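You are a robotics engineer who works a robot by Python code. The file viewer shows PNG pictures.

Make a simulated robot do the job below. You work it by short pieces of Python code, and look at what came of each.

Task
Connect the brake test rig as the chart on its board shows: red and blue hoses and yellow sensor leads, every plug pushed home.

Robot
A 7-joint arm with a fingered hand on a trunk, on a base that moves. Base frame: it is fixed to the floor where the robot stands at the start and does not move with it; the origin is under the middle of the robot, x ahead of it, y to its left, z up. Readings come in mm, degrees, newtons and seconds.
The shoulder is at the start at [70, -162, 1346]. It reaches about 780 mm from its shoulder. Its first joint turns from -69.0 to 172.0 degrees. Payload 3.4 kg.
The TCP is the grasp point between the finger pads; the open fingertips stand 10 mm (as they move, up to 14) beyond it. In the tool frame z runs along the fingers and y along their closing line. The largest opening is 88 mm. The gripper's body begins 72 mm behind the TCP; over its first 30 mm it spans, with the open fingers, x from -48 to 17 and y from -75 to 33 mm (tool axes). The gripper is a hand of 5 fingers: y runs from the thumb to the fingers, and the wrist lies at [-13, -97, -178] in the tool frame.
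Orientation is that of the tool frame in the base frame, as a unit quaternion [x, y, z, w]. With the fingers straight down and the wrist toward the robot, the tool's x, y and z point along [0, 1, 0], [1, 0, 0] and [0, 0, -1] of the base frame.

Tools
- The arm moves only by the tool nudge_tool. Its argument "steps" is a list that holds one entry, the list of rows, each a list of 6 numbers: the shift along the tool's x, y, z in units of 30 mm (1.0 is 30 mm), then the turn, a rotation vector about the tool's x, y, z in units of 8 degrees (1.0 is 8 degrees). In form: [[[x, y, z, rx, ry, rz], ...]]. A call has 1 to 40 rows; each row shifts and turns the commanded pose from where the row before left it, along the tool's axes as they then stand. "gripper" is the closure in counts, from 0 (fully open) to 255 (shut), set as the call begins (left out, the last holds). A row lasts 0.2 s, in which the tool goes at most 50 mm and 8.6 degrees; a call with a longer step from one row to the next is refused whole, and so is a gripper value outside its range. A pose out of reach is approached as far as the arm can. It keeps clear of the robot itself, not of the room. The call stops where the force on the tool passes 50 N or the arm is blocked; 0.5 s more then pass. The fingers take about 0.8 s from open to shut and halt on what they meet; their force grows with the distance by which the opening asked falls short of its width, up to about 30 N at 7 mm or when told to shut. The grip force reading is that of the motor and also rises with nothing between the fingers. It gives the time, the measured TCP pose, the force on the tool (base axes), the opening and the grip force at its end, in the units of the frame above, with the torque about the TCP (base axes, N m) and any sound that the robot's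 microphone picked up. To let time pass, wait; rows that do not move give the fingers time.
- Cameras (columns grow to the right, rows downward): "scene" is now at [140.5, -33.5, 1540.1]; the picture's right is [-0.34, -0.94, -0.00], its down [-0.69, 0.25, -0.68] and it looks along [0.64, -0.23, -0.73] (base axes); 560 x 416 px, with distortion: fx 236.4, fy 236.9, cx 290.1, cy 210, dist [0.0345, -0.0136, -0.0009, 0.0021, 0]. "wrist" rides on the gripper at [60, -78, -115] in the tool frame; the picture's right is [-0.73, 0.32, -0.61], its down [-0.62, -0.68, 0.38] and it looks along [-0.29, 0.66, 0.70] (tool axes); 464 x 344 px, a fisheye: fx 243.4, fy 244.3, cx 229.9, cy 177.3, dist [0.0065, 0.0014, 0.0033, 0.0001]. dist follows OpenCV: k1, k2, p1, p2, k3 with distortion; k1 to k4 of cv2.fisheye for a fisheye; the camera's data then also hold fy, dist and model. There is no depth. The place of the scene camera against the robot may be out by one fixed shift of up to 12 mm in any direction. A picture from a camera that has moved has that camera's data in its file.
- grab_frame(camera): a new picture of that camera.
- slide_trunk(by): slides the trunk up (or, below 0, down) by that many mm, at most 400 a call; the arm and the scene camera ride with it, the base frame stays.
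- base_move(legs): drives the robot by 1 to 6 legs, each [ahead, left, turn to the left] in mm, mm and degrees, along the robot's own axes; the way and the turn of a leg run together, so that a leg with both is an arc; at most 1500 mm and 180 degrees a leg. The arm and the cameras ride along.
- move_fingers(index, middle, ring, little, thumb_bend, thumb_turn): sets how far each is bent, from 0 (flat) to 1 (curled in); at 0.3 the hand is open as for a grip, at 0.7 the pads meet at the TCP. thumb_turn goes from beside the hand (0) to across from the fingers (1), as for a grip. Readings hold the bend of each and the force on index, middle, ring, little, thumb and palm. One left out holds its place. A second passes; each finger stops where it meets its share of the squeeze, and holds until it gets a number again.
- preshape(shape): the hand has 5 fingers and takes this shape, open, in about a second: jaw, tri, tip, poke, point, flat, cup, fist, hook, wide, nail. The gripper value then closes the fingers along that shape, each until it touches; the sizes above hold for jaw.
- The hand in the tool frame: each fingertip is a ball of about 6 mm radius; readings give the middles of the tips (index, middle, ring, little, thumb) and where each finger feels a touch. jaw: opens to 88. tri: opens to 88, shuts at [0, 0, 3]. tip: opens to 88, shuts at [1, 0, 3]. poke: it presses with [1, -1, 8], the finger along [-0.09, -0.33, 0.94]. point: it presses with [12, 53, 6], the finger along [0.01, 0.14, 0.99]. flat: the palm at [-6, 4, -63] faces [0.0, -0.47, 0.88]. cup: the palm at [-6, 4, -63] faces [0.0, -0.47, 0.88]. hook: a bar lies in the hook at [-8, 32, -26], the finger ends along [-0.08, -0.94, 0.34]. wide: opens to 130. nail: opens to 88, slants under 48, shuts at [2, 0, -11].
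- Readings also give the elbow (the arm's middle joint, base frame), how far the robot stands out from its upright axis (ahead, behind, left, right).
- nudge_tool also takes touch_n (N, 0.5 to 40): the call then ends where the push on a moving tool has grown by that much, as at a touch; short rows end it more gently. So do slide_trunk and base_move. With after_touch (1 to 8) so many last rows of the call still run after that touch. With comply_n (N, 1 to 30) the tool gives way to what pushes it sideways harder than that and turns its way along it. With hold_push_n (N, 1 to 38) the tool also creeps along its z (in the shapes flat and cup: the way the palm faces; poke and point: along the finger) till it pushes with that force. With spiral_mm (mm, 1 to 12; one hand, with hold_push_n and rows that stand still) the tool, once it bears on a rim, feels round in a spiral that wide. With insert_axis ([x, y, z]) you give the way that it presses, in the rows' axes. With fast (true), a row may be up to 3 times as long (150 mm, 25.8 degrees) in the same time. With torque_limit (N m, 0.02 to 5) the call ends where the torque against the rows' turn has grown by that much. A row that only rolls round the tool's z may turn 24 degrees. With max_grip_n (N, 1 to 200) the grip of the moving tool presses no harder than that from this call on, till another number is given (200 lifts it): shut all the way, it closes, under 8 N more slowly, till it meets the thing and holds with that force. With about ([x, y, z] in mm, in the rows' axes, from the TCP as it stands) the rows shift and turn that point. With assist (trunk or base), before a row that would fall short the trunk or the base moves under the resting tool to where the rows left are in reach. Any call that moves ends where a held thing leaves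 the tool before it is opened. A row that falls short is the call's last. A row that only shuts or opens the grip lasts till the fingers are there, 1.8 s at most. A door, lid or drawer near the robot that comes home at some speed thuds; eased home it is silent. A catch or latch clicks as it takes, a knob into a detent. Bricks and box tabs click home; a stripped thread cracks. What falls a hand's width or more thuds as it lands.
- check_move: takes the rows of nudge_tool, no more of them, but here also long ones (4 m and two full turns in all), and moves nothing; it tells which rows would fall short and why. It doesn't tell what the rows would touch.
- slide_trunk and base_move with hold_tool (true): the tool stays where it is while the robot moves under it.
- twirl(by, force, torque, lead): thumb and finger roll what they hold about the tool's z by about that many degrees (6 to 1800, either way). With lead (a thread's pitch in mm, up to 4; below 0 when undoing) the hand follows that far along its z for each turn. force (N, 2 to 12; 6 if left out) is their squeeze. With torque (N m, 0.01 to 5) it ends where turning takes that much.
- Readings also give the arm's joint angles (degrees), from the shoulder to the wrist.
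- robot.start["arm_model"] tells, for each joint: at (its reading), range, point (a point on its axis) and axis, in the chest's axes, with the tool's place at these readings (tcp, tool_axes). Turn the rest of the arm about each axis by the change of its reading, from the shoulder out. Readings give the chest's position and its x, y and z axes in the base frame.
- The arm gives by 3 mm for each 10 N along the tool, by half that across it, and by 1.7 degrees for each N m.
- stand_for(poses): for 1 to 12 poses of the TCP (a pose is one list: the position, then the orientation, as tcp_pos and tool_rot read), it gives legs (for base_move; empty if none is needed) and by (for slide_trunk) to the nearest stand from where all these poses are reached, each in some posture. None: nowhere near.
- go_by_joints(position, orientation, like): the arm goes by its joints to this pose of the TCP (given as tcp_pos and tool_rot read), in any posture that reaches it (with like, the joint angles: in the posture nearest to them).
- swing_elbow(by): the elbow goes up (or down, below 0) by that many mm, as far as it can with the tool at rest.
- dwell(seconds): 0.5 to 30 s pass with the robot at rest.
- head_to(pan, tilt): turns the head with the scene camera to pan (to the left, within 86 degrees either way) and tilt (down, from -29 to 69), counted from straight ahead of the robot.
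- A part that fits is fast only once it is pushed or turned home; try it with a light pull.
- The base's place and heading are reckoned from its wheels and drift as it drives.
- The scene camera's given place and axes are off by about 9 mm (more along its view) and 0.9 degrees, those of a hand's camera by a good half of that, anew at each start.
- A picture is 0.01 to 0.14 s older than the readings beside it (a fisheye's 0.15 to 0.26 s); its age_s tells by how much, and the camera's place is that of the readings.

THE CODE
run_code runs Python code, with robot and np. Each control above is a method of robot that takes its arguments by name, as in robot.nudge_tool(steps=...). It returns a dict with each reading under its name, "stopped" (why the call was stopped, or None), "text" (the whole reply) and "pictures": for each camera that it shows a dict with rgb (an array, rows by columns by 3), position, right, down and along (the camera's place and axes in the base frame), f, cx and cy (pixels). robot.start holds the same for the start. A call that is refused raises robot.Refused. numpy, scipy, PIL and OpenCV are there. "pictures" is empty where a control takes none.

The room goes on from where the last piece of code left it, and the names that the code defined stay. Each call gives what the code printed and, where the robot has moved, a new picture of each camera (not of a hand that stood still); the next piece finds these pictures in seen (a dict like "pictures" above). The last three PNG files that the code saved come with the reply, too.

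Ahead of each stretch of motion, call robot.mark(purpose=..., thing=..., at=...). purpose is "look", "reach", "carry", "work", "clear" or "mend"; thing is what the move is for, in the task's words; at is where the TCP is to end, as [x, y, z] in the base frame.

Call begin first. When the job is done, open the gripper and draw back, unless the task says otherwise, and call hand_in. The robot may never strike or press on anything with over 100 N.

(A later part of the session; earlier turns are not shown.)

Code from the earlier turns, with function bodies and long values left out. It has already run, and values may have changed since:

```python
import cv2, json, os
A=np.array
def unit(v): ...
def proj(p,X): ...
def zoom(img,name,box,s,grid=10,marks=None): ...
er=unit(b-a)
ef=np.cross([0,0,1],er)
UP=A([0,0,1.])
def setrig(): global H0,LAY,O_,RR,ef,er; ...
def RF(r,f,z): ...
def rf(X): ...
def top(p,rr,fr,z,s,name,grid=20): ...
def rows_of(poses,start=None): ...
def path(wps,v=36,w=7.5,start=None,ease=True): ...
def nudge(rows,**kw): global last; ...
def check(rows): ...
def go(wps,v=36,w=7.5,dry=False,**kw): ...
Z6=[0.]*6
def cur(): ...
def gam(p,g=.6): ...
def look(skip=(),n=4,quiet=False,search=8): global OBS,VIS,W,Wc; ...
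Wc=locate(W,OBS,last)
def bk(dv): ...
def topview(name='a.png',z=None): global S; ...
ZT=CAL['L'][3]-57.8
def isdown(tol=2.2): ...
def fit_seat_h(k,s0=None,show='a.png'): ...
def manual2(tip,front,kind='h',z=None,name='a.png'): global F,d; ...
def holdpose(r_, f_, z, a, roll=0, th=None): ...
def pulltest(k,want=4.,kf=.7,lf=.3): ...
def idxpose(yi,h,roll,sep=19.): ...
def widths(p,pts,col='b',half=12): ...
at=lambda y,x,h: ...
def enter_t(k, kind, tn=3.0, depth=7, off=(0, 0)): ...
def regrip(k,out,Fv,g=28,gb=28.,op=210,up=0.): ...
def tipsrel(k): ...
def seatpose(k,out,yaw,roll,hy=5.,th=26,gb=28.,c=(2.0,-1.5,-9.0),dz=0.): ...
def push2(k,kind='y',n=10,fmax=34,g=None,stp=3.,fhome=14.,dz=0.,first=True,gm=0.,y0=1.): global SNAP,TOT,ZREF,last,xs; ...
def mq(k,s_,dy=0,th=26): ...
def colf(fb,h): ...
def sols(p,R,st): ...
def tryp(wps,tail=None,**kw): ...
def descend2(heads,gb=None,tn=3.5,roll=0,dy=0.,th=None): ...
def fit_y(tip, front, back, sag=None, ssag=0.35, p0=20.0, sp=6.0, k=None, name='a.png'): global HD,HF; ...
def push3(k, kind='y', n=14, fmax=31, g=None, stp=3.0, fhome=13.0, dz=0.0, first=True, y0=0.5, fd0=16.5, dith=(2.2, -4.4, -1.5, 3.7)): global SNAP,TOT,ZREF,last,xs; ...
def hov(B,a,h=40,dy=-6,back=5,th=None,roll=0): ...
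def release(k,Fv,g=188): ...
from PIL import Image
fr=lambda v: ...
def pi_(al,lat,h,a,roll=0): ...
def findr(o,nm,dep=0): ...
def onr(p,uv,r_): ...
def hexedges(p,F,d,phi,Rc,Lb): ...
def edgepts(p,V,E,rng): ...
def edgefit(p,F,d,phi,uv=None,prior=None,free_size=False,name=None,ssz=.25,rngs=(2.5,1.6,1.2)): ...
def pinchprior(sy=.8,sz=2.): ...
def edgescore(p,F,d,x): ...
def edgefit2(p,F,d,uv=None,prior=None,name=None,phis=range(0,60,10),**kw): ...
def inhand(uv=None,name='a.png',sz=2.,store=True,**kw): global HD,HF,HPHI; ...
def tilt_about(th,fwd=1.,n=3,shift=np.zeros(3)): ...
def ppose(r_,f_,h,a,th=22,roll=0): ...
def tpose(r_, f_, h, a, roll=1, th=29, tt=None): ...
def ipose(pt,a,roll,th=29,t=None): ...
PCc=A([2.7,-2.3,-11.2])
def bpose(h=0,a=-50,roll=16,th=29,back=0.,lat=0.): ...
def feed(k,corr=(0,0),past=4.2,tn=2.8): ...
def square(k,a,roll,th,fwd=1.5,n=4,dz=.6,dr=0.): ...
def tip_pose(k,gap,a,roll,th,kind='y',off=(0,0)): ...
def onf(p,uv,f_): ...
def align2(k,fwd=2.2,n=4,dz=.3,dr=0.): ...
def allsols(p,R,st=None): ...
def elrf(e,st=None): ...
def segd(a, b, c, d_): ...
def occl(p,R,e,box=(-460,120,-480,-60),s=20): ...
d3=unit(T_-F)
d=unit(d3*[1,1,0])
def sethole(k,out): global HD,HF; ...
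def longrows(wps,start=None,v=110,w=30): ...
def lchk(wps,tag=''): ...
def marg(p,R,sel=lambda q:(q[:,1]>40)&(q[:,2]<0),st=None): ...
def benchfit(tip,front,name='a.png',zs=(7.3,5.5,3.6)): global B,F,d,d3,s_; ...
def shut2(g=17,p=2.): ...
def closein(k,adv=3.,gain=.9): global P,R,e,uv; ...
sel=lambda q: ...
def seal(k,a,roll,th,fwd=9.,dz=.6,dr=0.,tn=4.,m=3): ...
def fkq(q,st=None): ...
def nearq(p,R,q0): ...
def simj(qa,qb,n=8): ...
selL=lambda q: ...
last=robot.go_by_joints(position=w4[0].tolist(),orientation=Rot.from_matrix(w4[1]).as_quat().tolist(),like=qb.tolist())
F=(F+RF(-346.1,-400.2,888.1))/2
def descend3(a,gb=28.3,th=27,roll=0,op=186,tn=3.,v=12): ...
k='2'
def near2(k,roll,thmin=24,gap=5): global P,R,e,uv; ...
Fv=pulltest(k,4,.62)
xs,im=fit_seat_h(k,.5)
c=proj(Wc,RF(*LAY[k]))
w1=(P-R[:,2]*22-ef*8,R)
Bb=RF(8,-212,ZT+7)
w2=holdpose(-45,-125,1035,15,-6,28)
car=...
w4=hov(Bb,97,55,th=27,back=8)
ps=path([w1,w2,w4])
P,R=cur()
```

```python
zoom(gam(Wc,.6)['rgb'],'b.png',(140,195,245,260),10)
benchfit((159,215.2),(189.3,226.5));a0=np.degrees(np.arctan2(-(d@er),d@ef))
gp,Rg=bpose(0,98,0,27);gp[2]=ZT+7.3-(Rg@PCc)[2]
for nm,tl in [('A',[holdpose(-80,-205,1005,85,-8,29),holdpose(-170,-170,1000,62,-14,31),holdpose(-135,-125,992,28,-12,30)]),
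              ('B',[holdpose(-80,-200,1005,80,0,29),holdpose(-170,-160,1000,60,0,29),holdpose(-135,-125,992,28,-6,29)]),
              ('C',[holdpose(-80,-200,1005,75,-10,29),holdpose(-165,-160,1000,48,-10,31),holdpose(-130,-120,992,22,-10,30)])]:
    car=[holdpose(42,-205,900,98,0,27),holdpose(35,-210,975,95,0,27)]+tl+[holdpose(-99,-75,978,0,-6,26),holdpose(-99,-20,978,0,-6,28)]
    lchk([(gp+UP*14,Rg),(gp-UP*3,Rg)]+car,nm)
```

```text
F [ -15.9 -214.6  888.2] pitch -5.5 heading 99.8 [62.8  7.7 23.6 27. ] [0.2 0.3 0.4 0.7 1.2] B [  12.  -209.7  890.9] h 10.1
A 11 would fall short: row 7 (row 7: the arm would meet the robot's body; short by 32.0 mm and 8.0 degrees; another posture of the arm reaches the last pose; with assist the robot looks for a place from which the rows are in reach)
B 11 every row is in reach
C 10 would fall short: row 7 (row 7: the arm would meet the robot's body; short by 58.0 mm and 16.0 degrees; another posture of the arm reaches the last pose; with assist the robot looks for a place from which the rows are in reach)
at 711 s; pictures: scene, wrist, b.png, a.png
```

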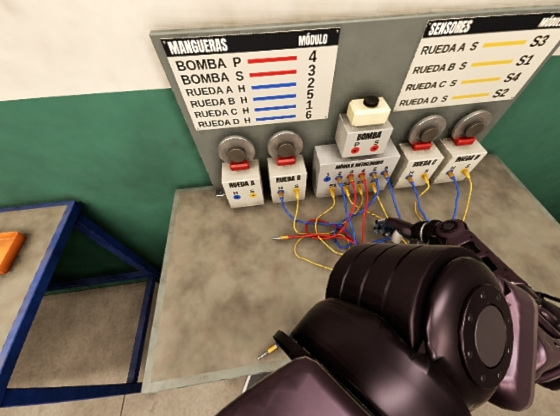

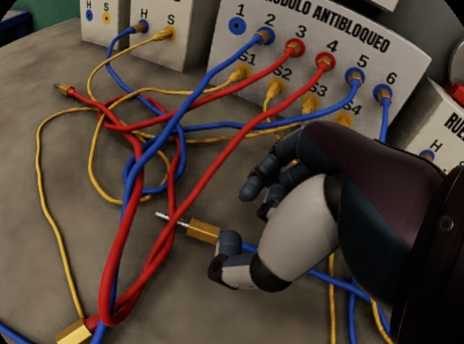

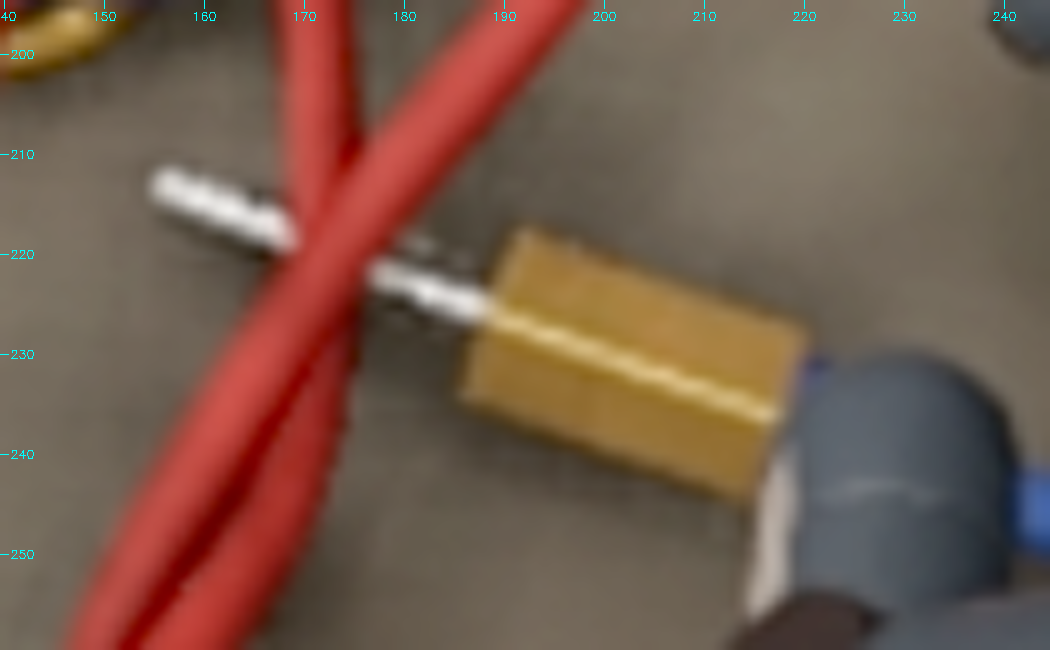

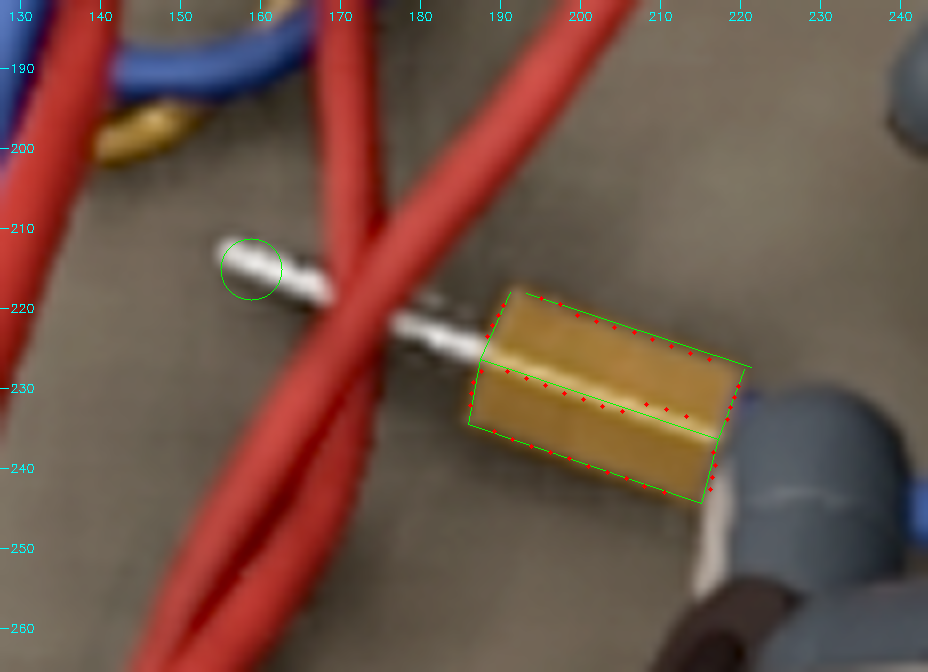

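```python
Fb=F.copy();manual2((158.3,214.3),(189.5,226.3),name=None);F=(F+Fb)/2;F[2]=ZT+7.3
if descend3(100,gb=29,op=186):
    print(isdown());look(n=8,quiet=True);P,R=cur();c=proj(Wc,F);zoom(gam(Wc,.6)['rgb'],'b.png',(c[0]-60,c[1]-50,c[0]+80,c[1]+60),8,marks=[c,proj(Wc,F+d*27)])
    s_=np.cross(d,UP);B=F-d*28.5;print(fr(P+R@A(last['fingertips'][0])),fr(P+R@A(last['fingertips'][4])),fr(P+R@PCc))
```

```text
manual [ -16.1 -214.8  888.1] heading 101.3 len 26.8
t 714.1 tcp [  10.9 -208.5  875. ] F [-0.5 -0.6  1.1] w 23.9 ff [0.6, 0.1, 0.1, 0.1, 0.9, 0.0] tips [1.4, 18.5, -11.1] [2.5, -19.7, -11.6] q [-38, 30, 42, 60, 110, -50, -55] el [  14. -481. 1176.] zc 1390.7 | stopped in row 11: the force on the tool changed by as much as was asked; the commanded pose now lies on the row's line, as far along as the tool got ['touch: [[-2.3, 13.2, -5.4], -, -, -, [-2.0, -19.5, -5.3]]', "joints allow a turn about the tool's z of: [20.0, -30.0]", "stopped in row 11: the force on the tool changed by as much as was asked; the commanded pose now lies on the row's line, as far along as the tool got"]
tips over bench 4.8 grip point in tool [  6.1  -0.4 -11.4]
True
[-2.9 18.8  4.8] [ -1.4 -19.4   5.9] [-1.4 -2.   5.5]
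at 714 s; pictures: scene, wrist, b.png
```

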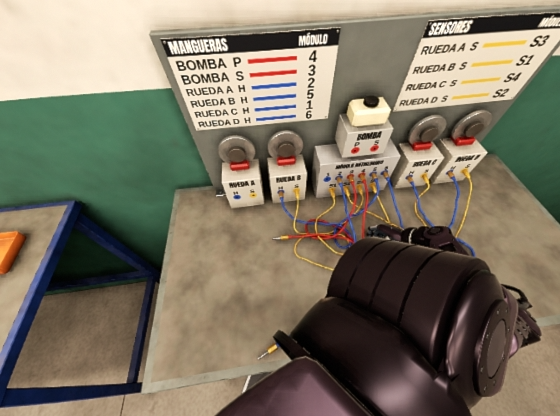

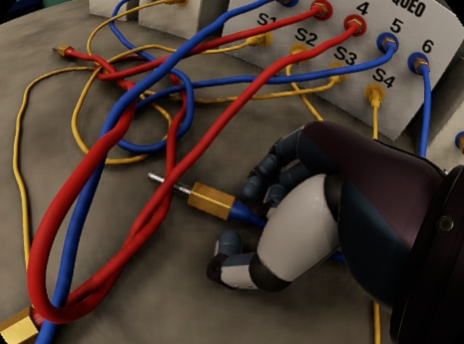

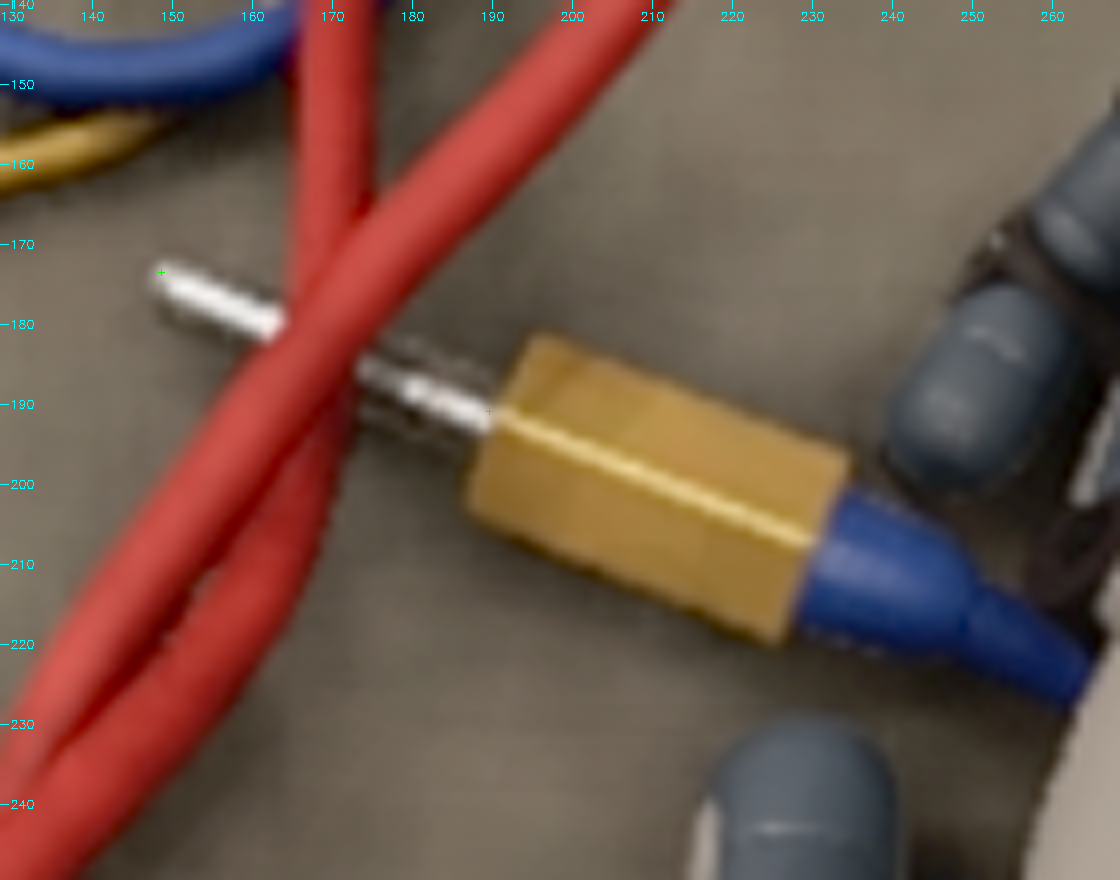

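```python
shut2(17,1.5)
look(n=6,quiet=True);P,R=cur()
zoom(gam(Wc,.6)['rgb'],'b.png',(135,150,285,265),7)
```

```text
t 715.4 tcp [  11.2 -208.1  874.9] F [-0.   0.1  0.5] w 6.1 ff [2.5, 0.0, 0.0, 0.0, 3.0, 0.0] tips [3.9, 2.8, -10.0] [1.5, -15.4, -12.0] q [-38, 31, 42, 60, 110, -50, -55] el [  14. -481. 1176.] zc 1390.7 | None ['mean force: [0.32, 0.23, 0.64]', 'touch: [[5.1, -1.1, -11.3], -, -, -, [2.8, -10.9, -10.5]]', "joints allow a turn about the tool's z of: [20.0, -30.0]"]
at 715 s; pictures: scene, wrist, b.png
```

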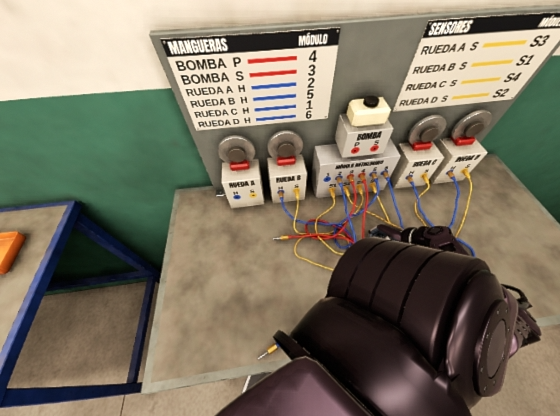

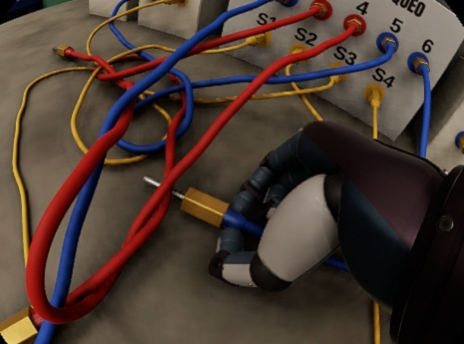

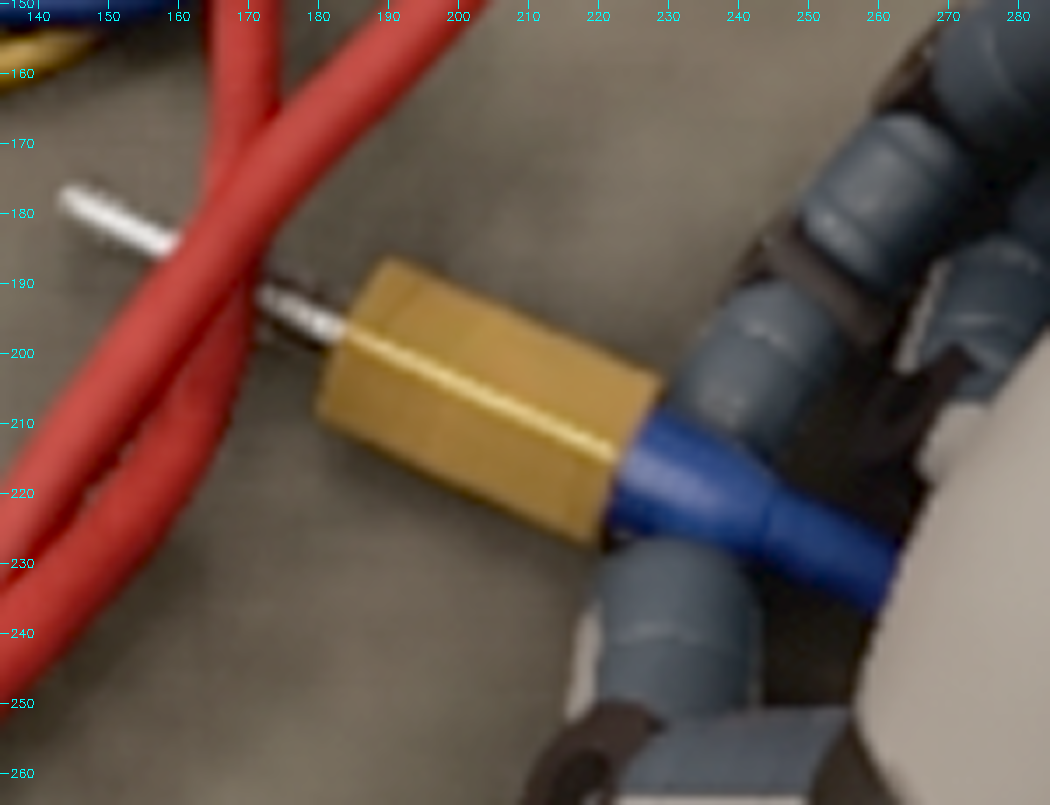

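```python
nudge([Z6]*3,gripper=255,max_grip_n=17)
look(n=6,quiet=True);P,R=cur()
zoom(gam(Wc,.6)['rgb'],'b.png',(135,150,285,265),7)
```

```text
t 716.4 tcp [  11.3 -208.1  875.1] F [0.3 1.1 0.3] w 1.4 ff [8.1, 0.1, 0.0, 0.0, 8.5, 0.0] tips [3.1, 4.0, -9.5] [1.6, -13.0, -12.1] q [-38, 31, 42, 60, 110, -50, -55] el [  16. -481. 1177.] zc 1390.7 | None ['mean force: [0.22, -0.43, 0.44]', 'touch: [[4.0, -0.2, -10.7], -, -, -, [2.9, -8.8, -12.2]]', "joints allow a turn about the tool's z of: [20.0, -30.0]"]
at 716 s; pictures: scene, wrist, b.png
```

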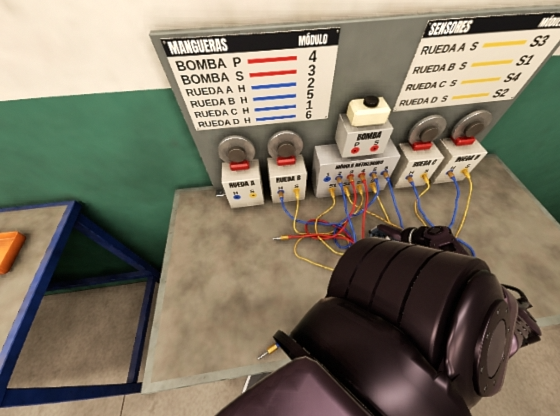

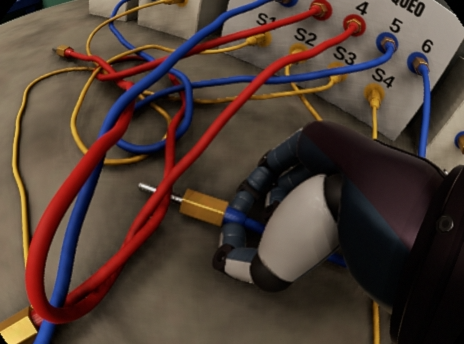

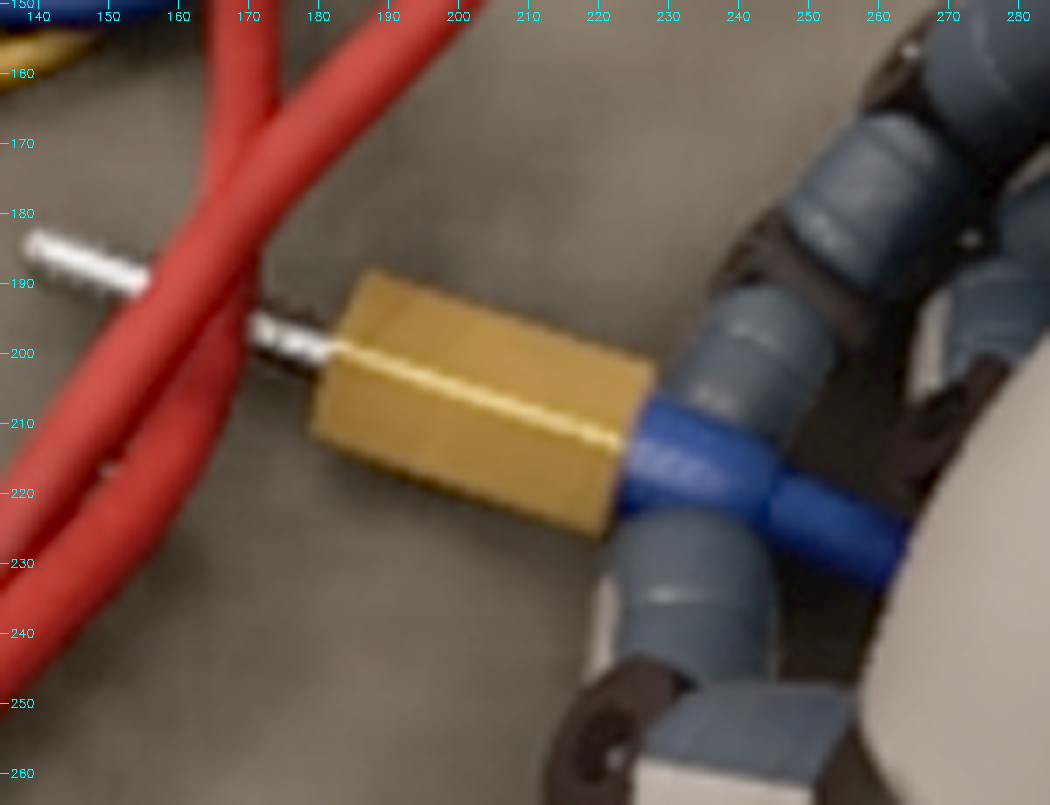

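```python
HF=A([29.5,-7,1.5]);HD=unit([.89,-.06,.45]);inhand((143,185.8),sz=2.)
```

```text
F [29.7 -7.5  1.6] pitch 31.8 yaw -2.9 pinch-fingers [ 2.  -1.5 -3.3] back 29.9 tip [56.  -9.1 17.9] size [ 5.7  7.8 23.5 27. ] sd [0.7 1.1 0.7 1. ] med 0.10 uv [142.8 185.6]
at 716 s; pictures: a.png
```

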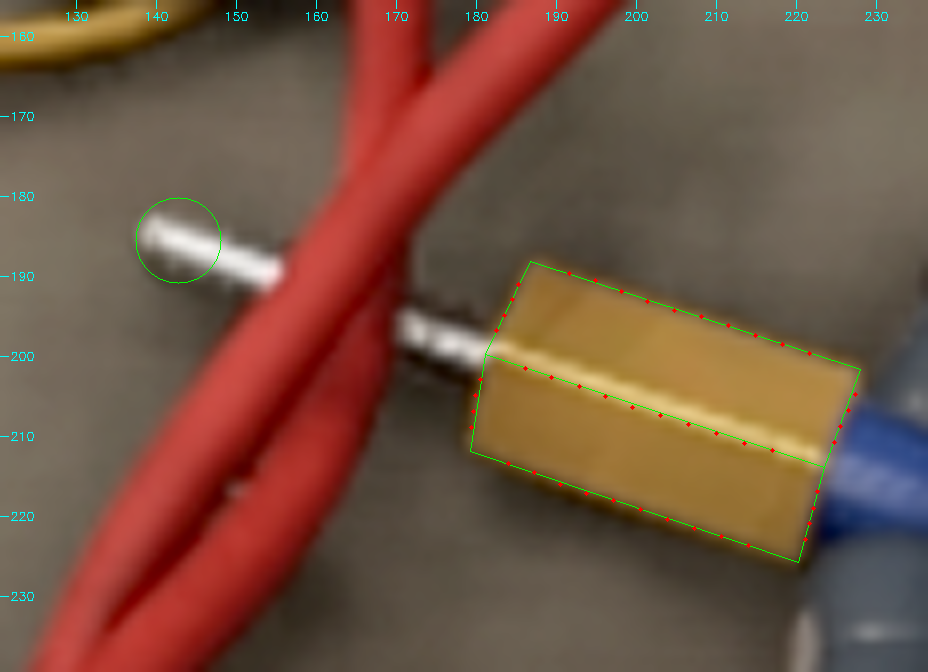

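```python
robot.mark(purpose='mend',thing='C H hose plug: centre the grip',at=(P+UP*2.5).tolist())
dv=UP*2.4+d*.8-s_*.5
nudge([bk(dv*.2),bk(dv*.4),bk(dv*.4),Z6],gripper=204)
look(n=8,quiet=True);P,R=cur()
zoom(gam(Wc,.6)['rgb'],'b.png',(135,150,285,265),7)
```

```text
t 718.0 tcp [  10.3 -209.3  878.7] F [-0.6 -0.9 -0.3] w 18.2 ff [0.0, 0.0, 0.1, 0.0, 0.0, 0.0] tips [1.7, 14.5, -10.0] [2.3, -15.0, -11.9] q [-39, 30, 42, 61, 109, -50, -54] el [  18. -484. 1180.] zc 1390.7 | None ["joints allow a turn about the tool's z of: [20.0, -30.0]"]
at 718 s; pictures: scene, wrist, b.png
```

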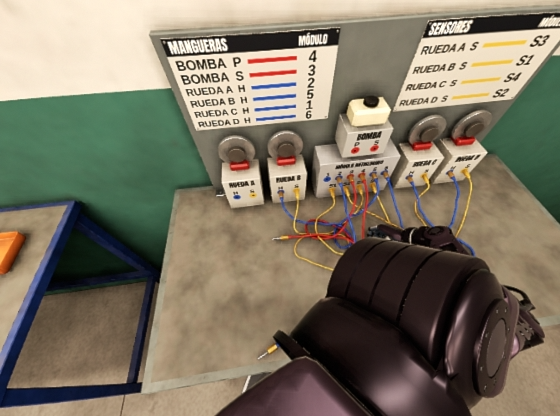

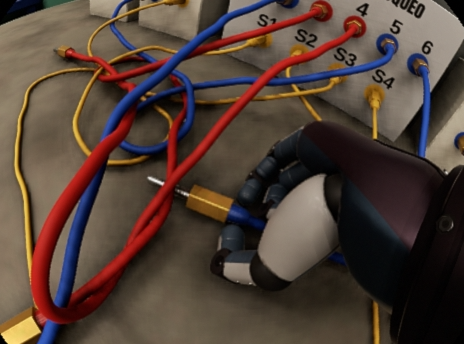

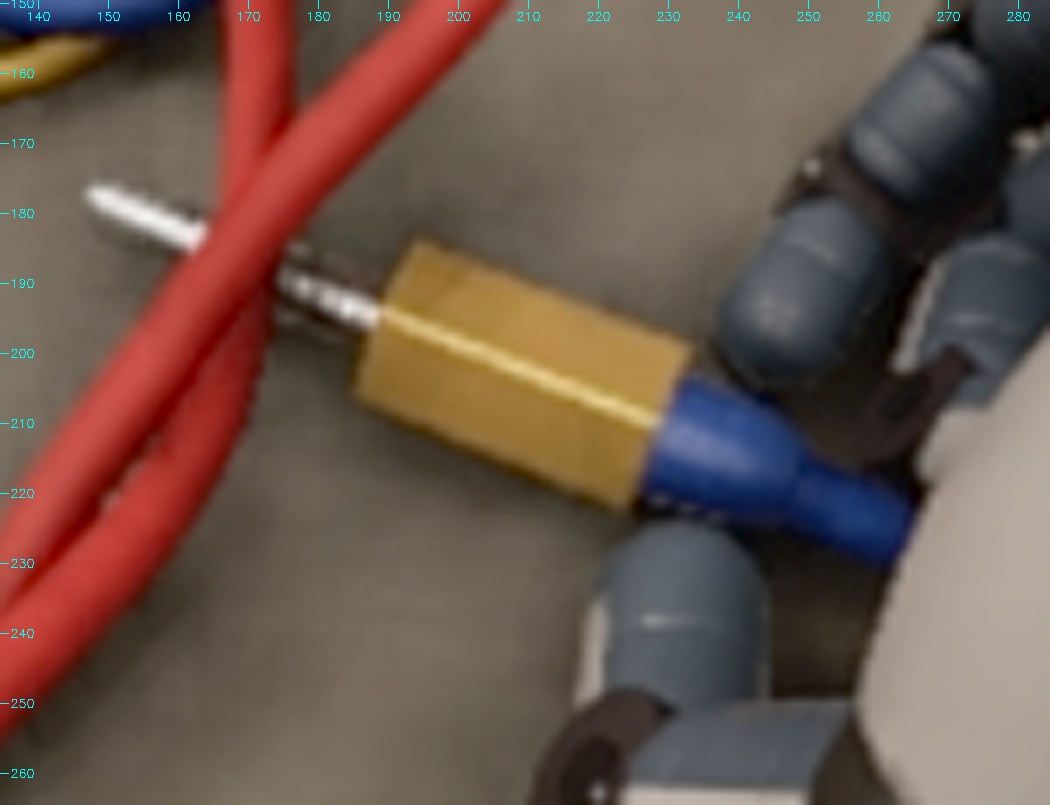

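```python
benchfit((151.5,178.8),(189.8,194.8));print(fr(P+R@A(last['fingertips'][0])),fr(P+R@A(last['fingertips'][4])),fr(P+R@PCc),R.T@(B-P))
o=edgefit2(Wc,F,d3,A([151.5,178.8]),prior=lambda F,d:[(F[2]-ZT-7.2)/3.]);print(rf(o[0]),np.degrees(np.arcsin(o[1][2])),o[2][5:],o[3][:5],R.T@(o[0]-o[1]*28.5-P))
```

```text
F [ -15.7 -215.2  888.5] pitch -2.8 heading 99.8 [66.9  7.8 23.7 27. ] [0.3 0.4 0.6 0.6 0.8] B [  12.4 -210.3  889.9] h 9.1
[-0.4 15.7  7.8] [ -0.9 -13.8   9.8] [-0.2 -1.1  9.3] [  2.7  -1.2 -10.9]
[ -14.7 -216.6  890.9] -4.3771911837910125 [67.2  7.7 23.4 27. ] [0.3 0.6 0.9 0.7 1. ] [  3.6  -3.3 -14.1]
at 718 s; pictures: a.png
```

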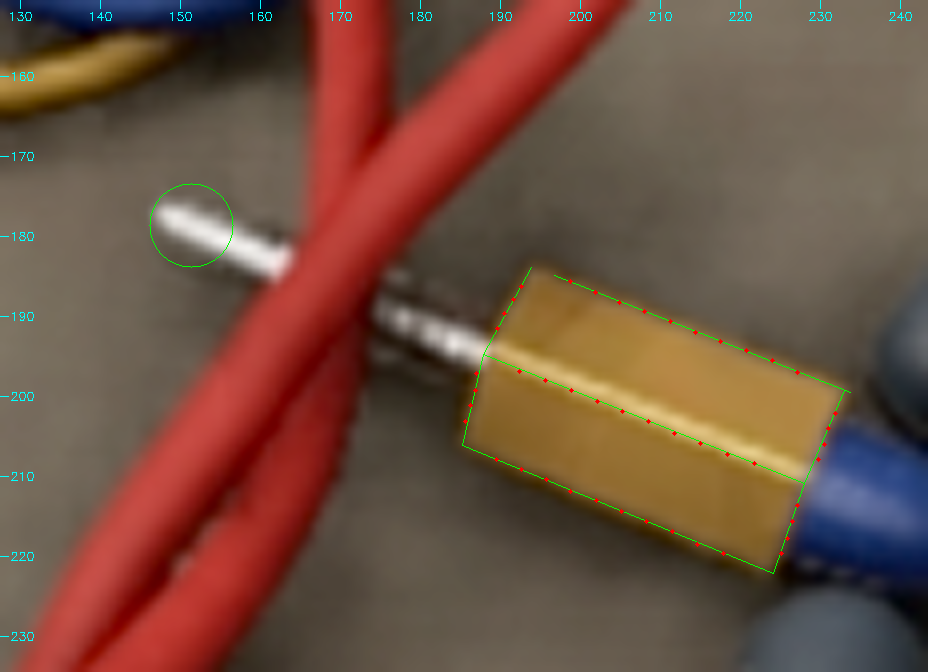

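```python
robot.mark(purpose='reach',thing='free plug of the C H hose',at=P.tolist())
nudge([bk(-UP*.7)]+[Z6]*7,gripper=255,max_grip_n=17)
look(n=6,quiet=True);P,R=cur()
zoom(gam(Wc,.6)['rgb'],'b.png',(135,150,285,265),7)
```

```text
t 720.6 tcp [  10.4 -209.6  876.8] F [0.9 0.1 0.1] w 3.5 ff [14.6, 0.0, 0.0, 0.1, 14.9, 0.0] tips [2.4, 4.8, -9.7] [0.7, -10.0, -13.3] q [-38, 30, 42, 61, 109, -50, -54] el [  19. -484. 1176.] zc 1390.7 | None ['mean force: [-0.01, -0.03, 0.14]', 'touch: [[3.7, 3.7, -11.0], -, -, -, [1.8, -5.8, -12.8]]', "joints allow a turn about the tool's z of: [20.0, -30.0]"]
at 721 s; pictures: scene, wrist, b.png
```

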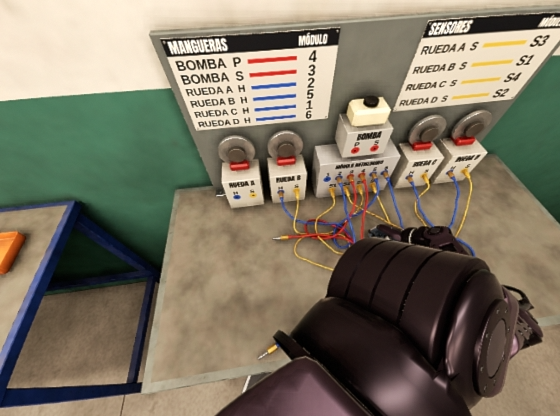

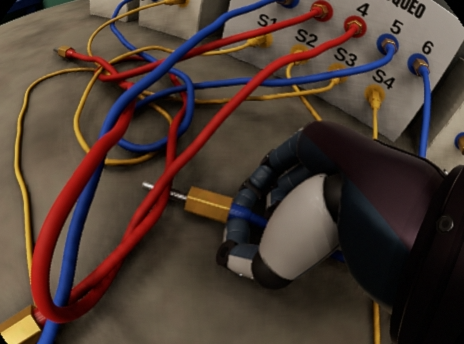

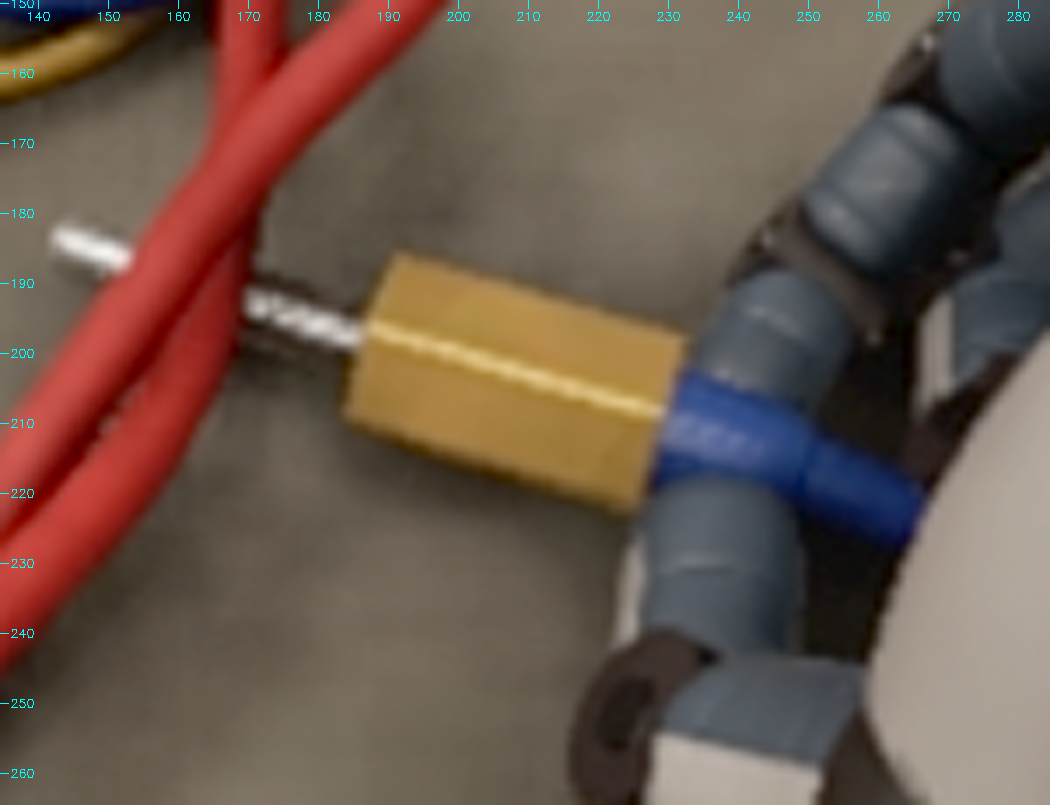

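```python
k='1'
wp=[(P-d*14+UP*1.5,R),(P-d*32+UP*7,R),holdpose(46,-206,940,97,0,27),holdpose(25,-208,995,93,0,28),holdpose(-80,-200,1008,80,0,29)]
rest=[holdpose(-170,-160,1000,60,0,29),holdpose(-135,-125,992,28,-6,29),holdpose(-99,-75,978,0,-6,26)]
if lchk(wp+rest) and tryp(wp,v=20,w=6):
    robot.mark(purpose='carry',thing='C H hose plug to port 1',at=rest[-1][0].tolist())
    go(wp,v=20,w=6);look(n=6,quiet=True);P,R=cur();zoom(gam(Wc,.6)['rgb'],'b.png',(120,130,300,280),6);topview('c.png')
```

```text
9 every row is in reach
14 every row is in reach
t 722.8 tcp [  25.5 -207.7  980.3] F [ 0.1  0.3 -0.2] w 0.0 ff [0.0, 0.1, 0.1, 0.0, 0.0, 0.1] tips [4.3, 1.2, -10.5] [0.9, -6.8, -12.4] q [-55, 28, 53, 86, 103, -47, -28] el [  53. -536. 1223.] zc 1392.4 | stopped in row 9: the held thing left the tool; the commanded pose is now the measured one ["joints allow a turn about the tool's z of: [20.0, -50.0]", 'stopped in row 9: the held thing left the tool; the commanded pose is now the measured one']
at 723 s; pictures: scene, wrist, b.png, c.png
```

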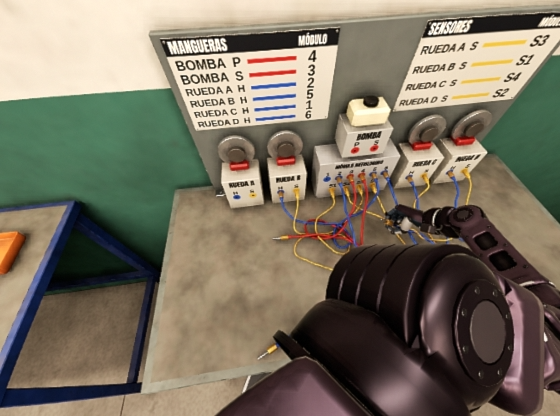

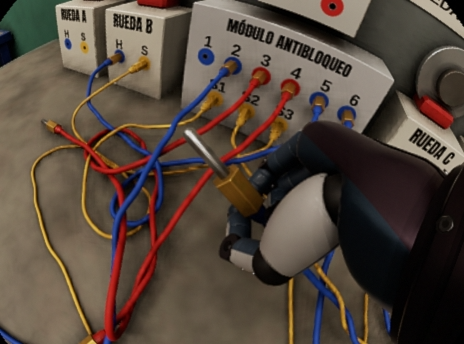

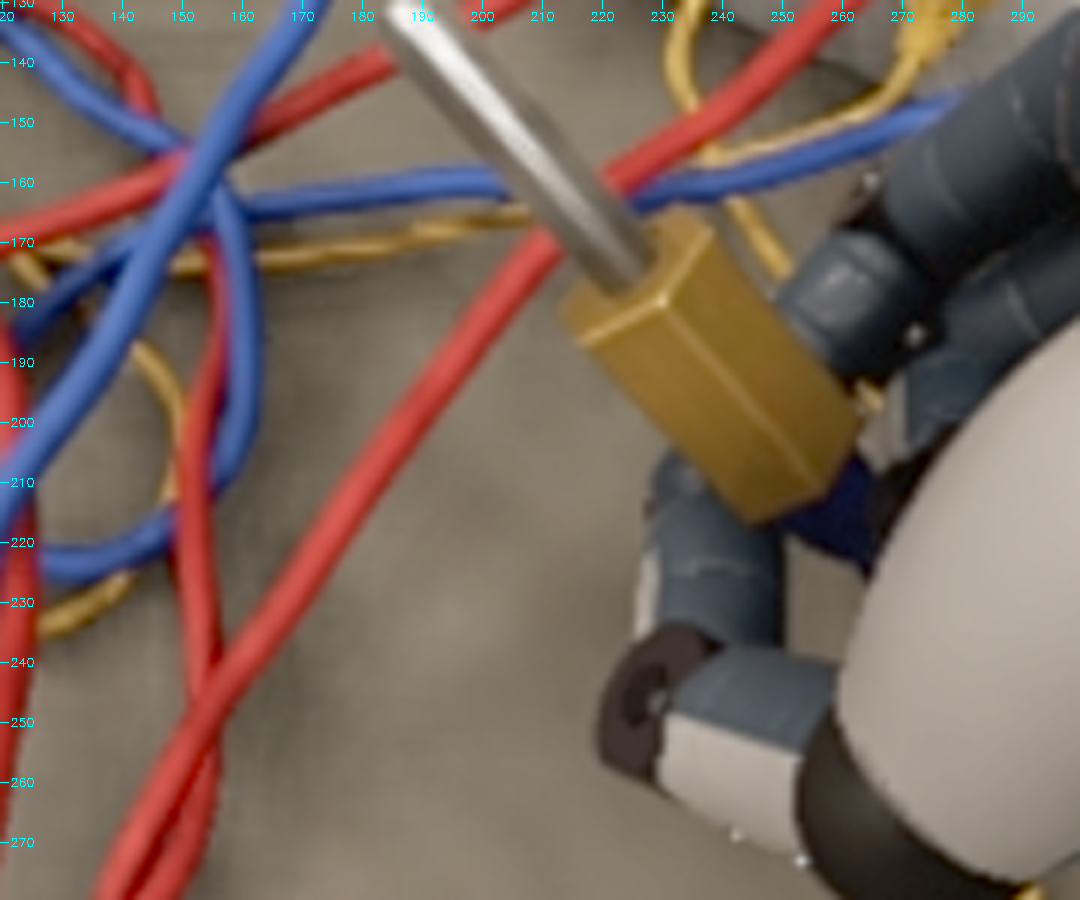

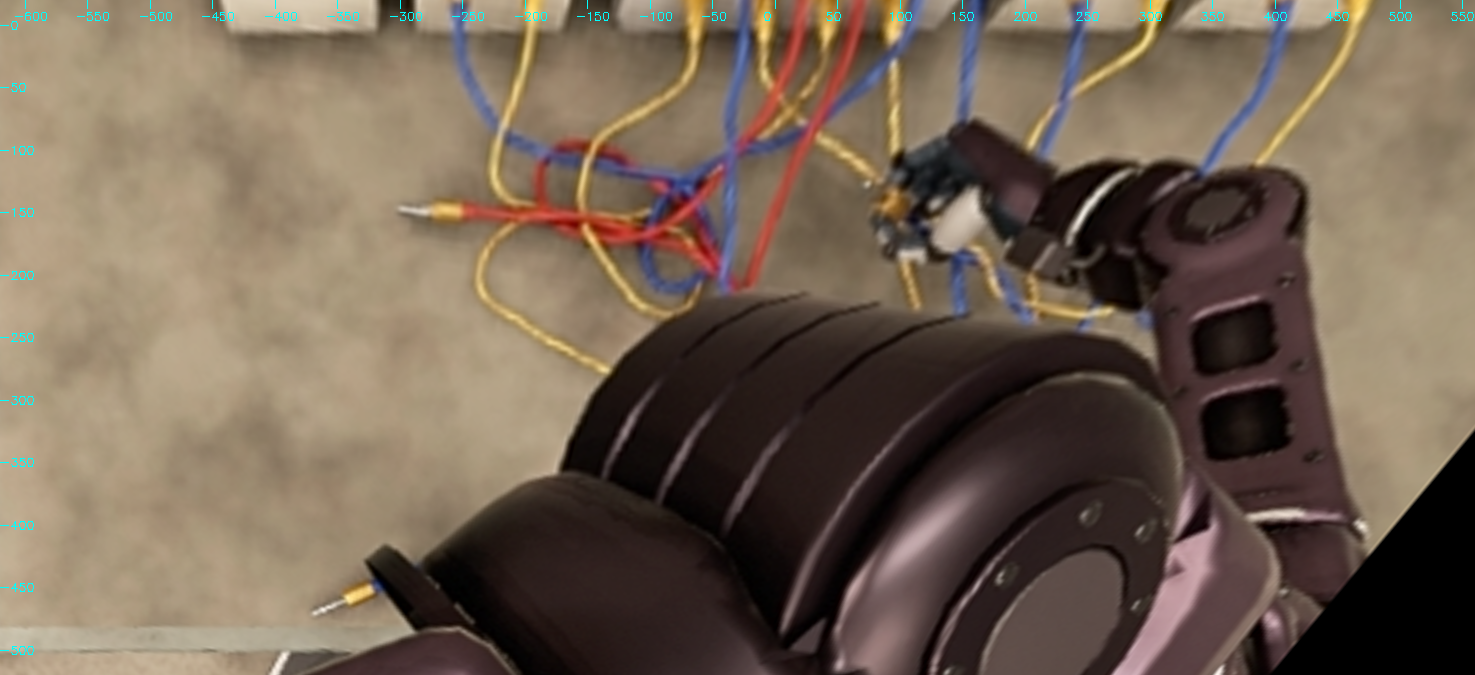

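```python
wp=[holdpose(36,-228,950,103,0,27),holdpose(42,-248,ZT+18,112,0,25)];tail=[holdpose(42,-248,ZT+h,112,0,25) for h in(14,11,8.5,6.5)]
ps=path(wp,v=16,w=6);print(check(rows_of(ps+tail))[:200])
robot.mark(purpose='mend',thing='C H hose plug: lay down for a new grip',at=tail[-1][0].tolist())
nudge(rows_of(ps))
if last['stopped']: print('again');nudge(rows_of(path(wp,v=16,w=6)))
look();Image.fromarray(cv2.resize(gam(Wc,.55)['rgb'],None,fx=2.6,fy=2.6,interpolation=cv2.INTER_CUBIC)).save('c.png')
```

```text
every row is in reach
fingertips at the last pose, as now bent (base frame): [[639.0, -229.0, 889.0], [636.0, -255.0, 919.0], [635.0, -270.0, 918.0], [634.0, -281.0, 918.0], [632.0, -232.0, 889.0]]
t 724.9 tcp [  41.7 -249.3  888.3] F [-0.4  0.5  0. ] w 0.0 ff [0.0, 0.0, 0.1, 0.1, 0.0, 0.1] tips [4.3, 2.1, -11.0] [1.2, -4.8, -11.7] q [-41, 30, 49, 56, 107, -63, -67] el [  24. -487. 1186.] zc 1392.2 | None ["joints allow a turn about the tool's z of: [30.0, -20.0]"]
vis [  41.6 -249.5  888.7] cam [  65.8 -323.8 1014.6] {} []
at 725 s; pictures: scene, wrist, c.png
```

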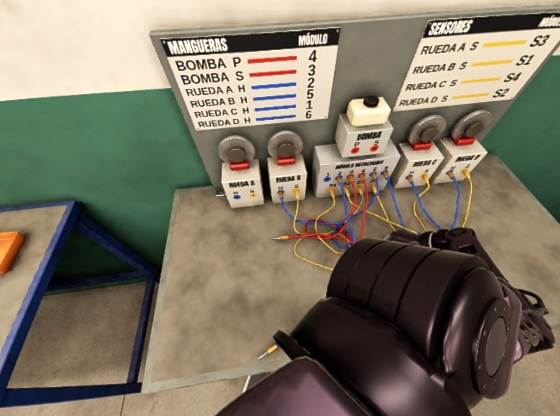

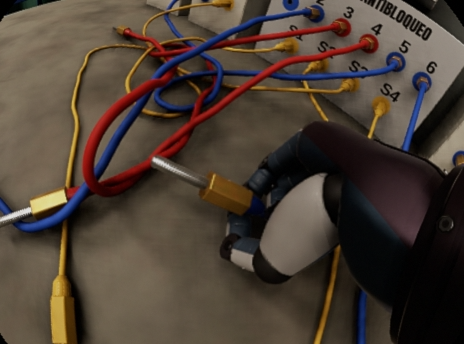

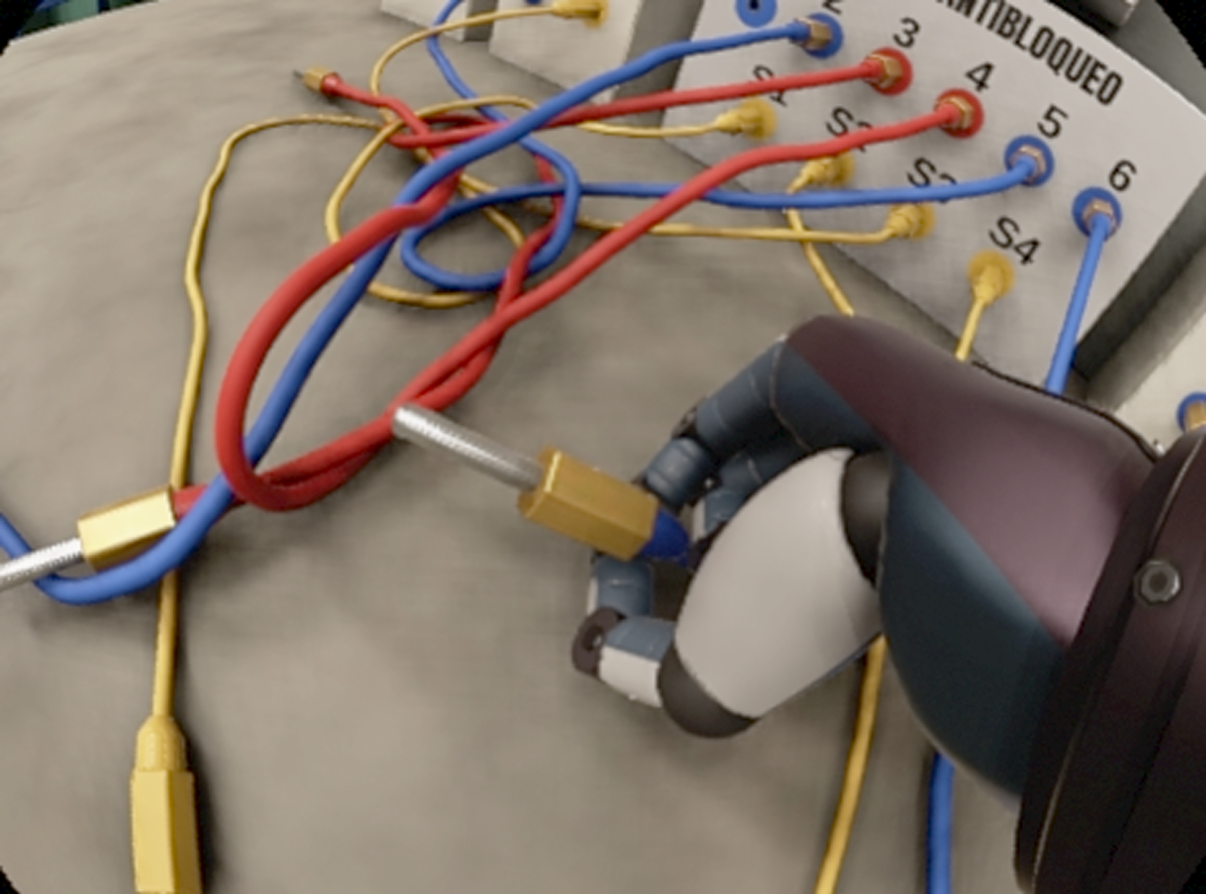

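```python
nudge(rows_of([holdpose(42,-248,ZT+h,112,0,25) for h in(14,11,9)]),touch_n=3)
nudge([Z6]*3,gripper=180)
look(n=8,quiet=True);P,R=cur();zoom(gam(Wc,.6)['rgb'],'b.png',(120,130,300,280),6);top(gam(Wc,.7),(-100,150),(-360,-150),ZT+7,4.5,'a.png',20)
```

```text
t 726.1 tcp [  39.1 -248.5  878.1] F [ 0.6 -0.5  1.1] w 0.0 ff [0.1, 0.0, 0.0, 0.0, 0.0, 0.0] tips [4.3, 2.1, -11.0] [1.2, -4.8, -11.7] q [-38, 31, 48, 53, 107, -63, -69] el [  21. -487. 1180.] zc 1392.2 | None ["joints allow a turn about the tool's z of: [30.0, -20.0]"]
t 727.5 tcp [  39.5 -248.5  878.4] F [-0.5  0.8  0.1] w 26.9 ff [0.2, 0.0, 0.0, 0.1, 0.0, 0.0] tips [1.7, 20.2, -10.1] [1.4, -20.2, -11.7] q [-38, 31, 48, 53, 107, -63, -69] el [  17. -482. 1180.] zc 1392.2 | None ['mean force: [0.1, -0.05, -0.18]', "joints allow a turn about the tool's z of: [30.0, -20.0]"]
at 728 s; pictures: scene, wrist, b.png, a.png
```

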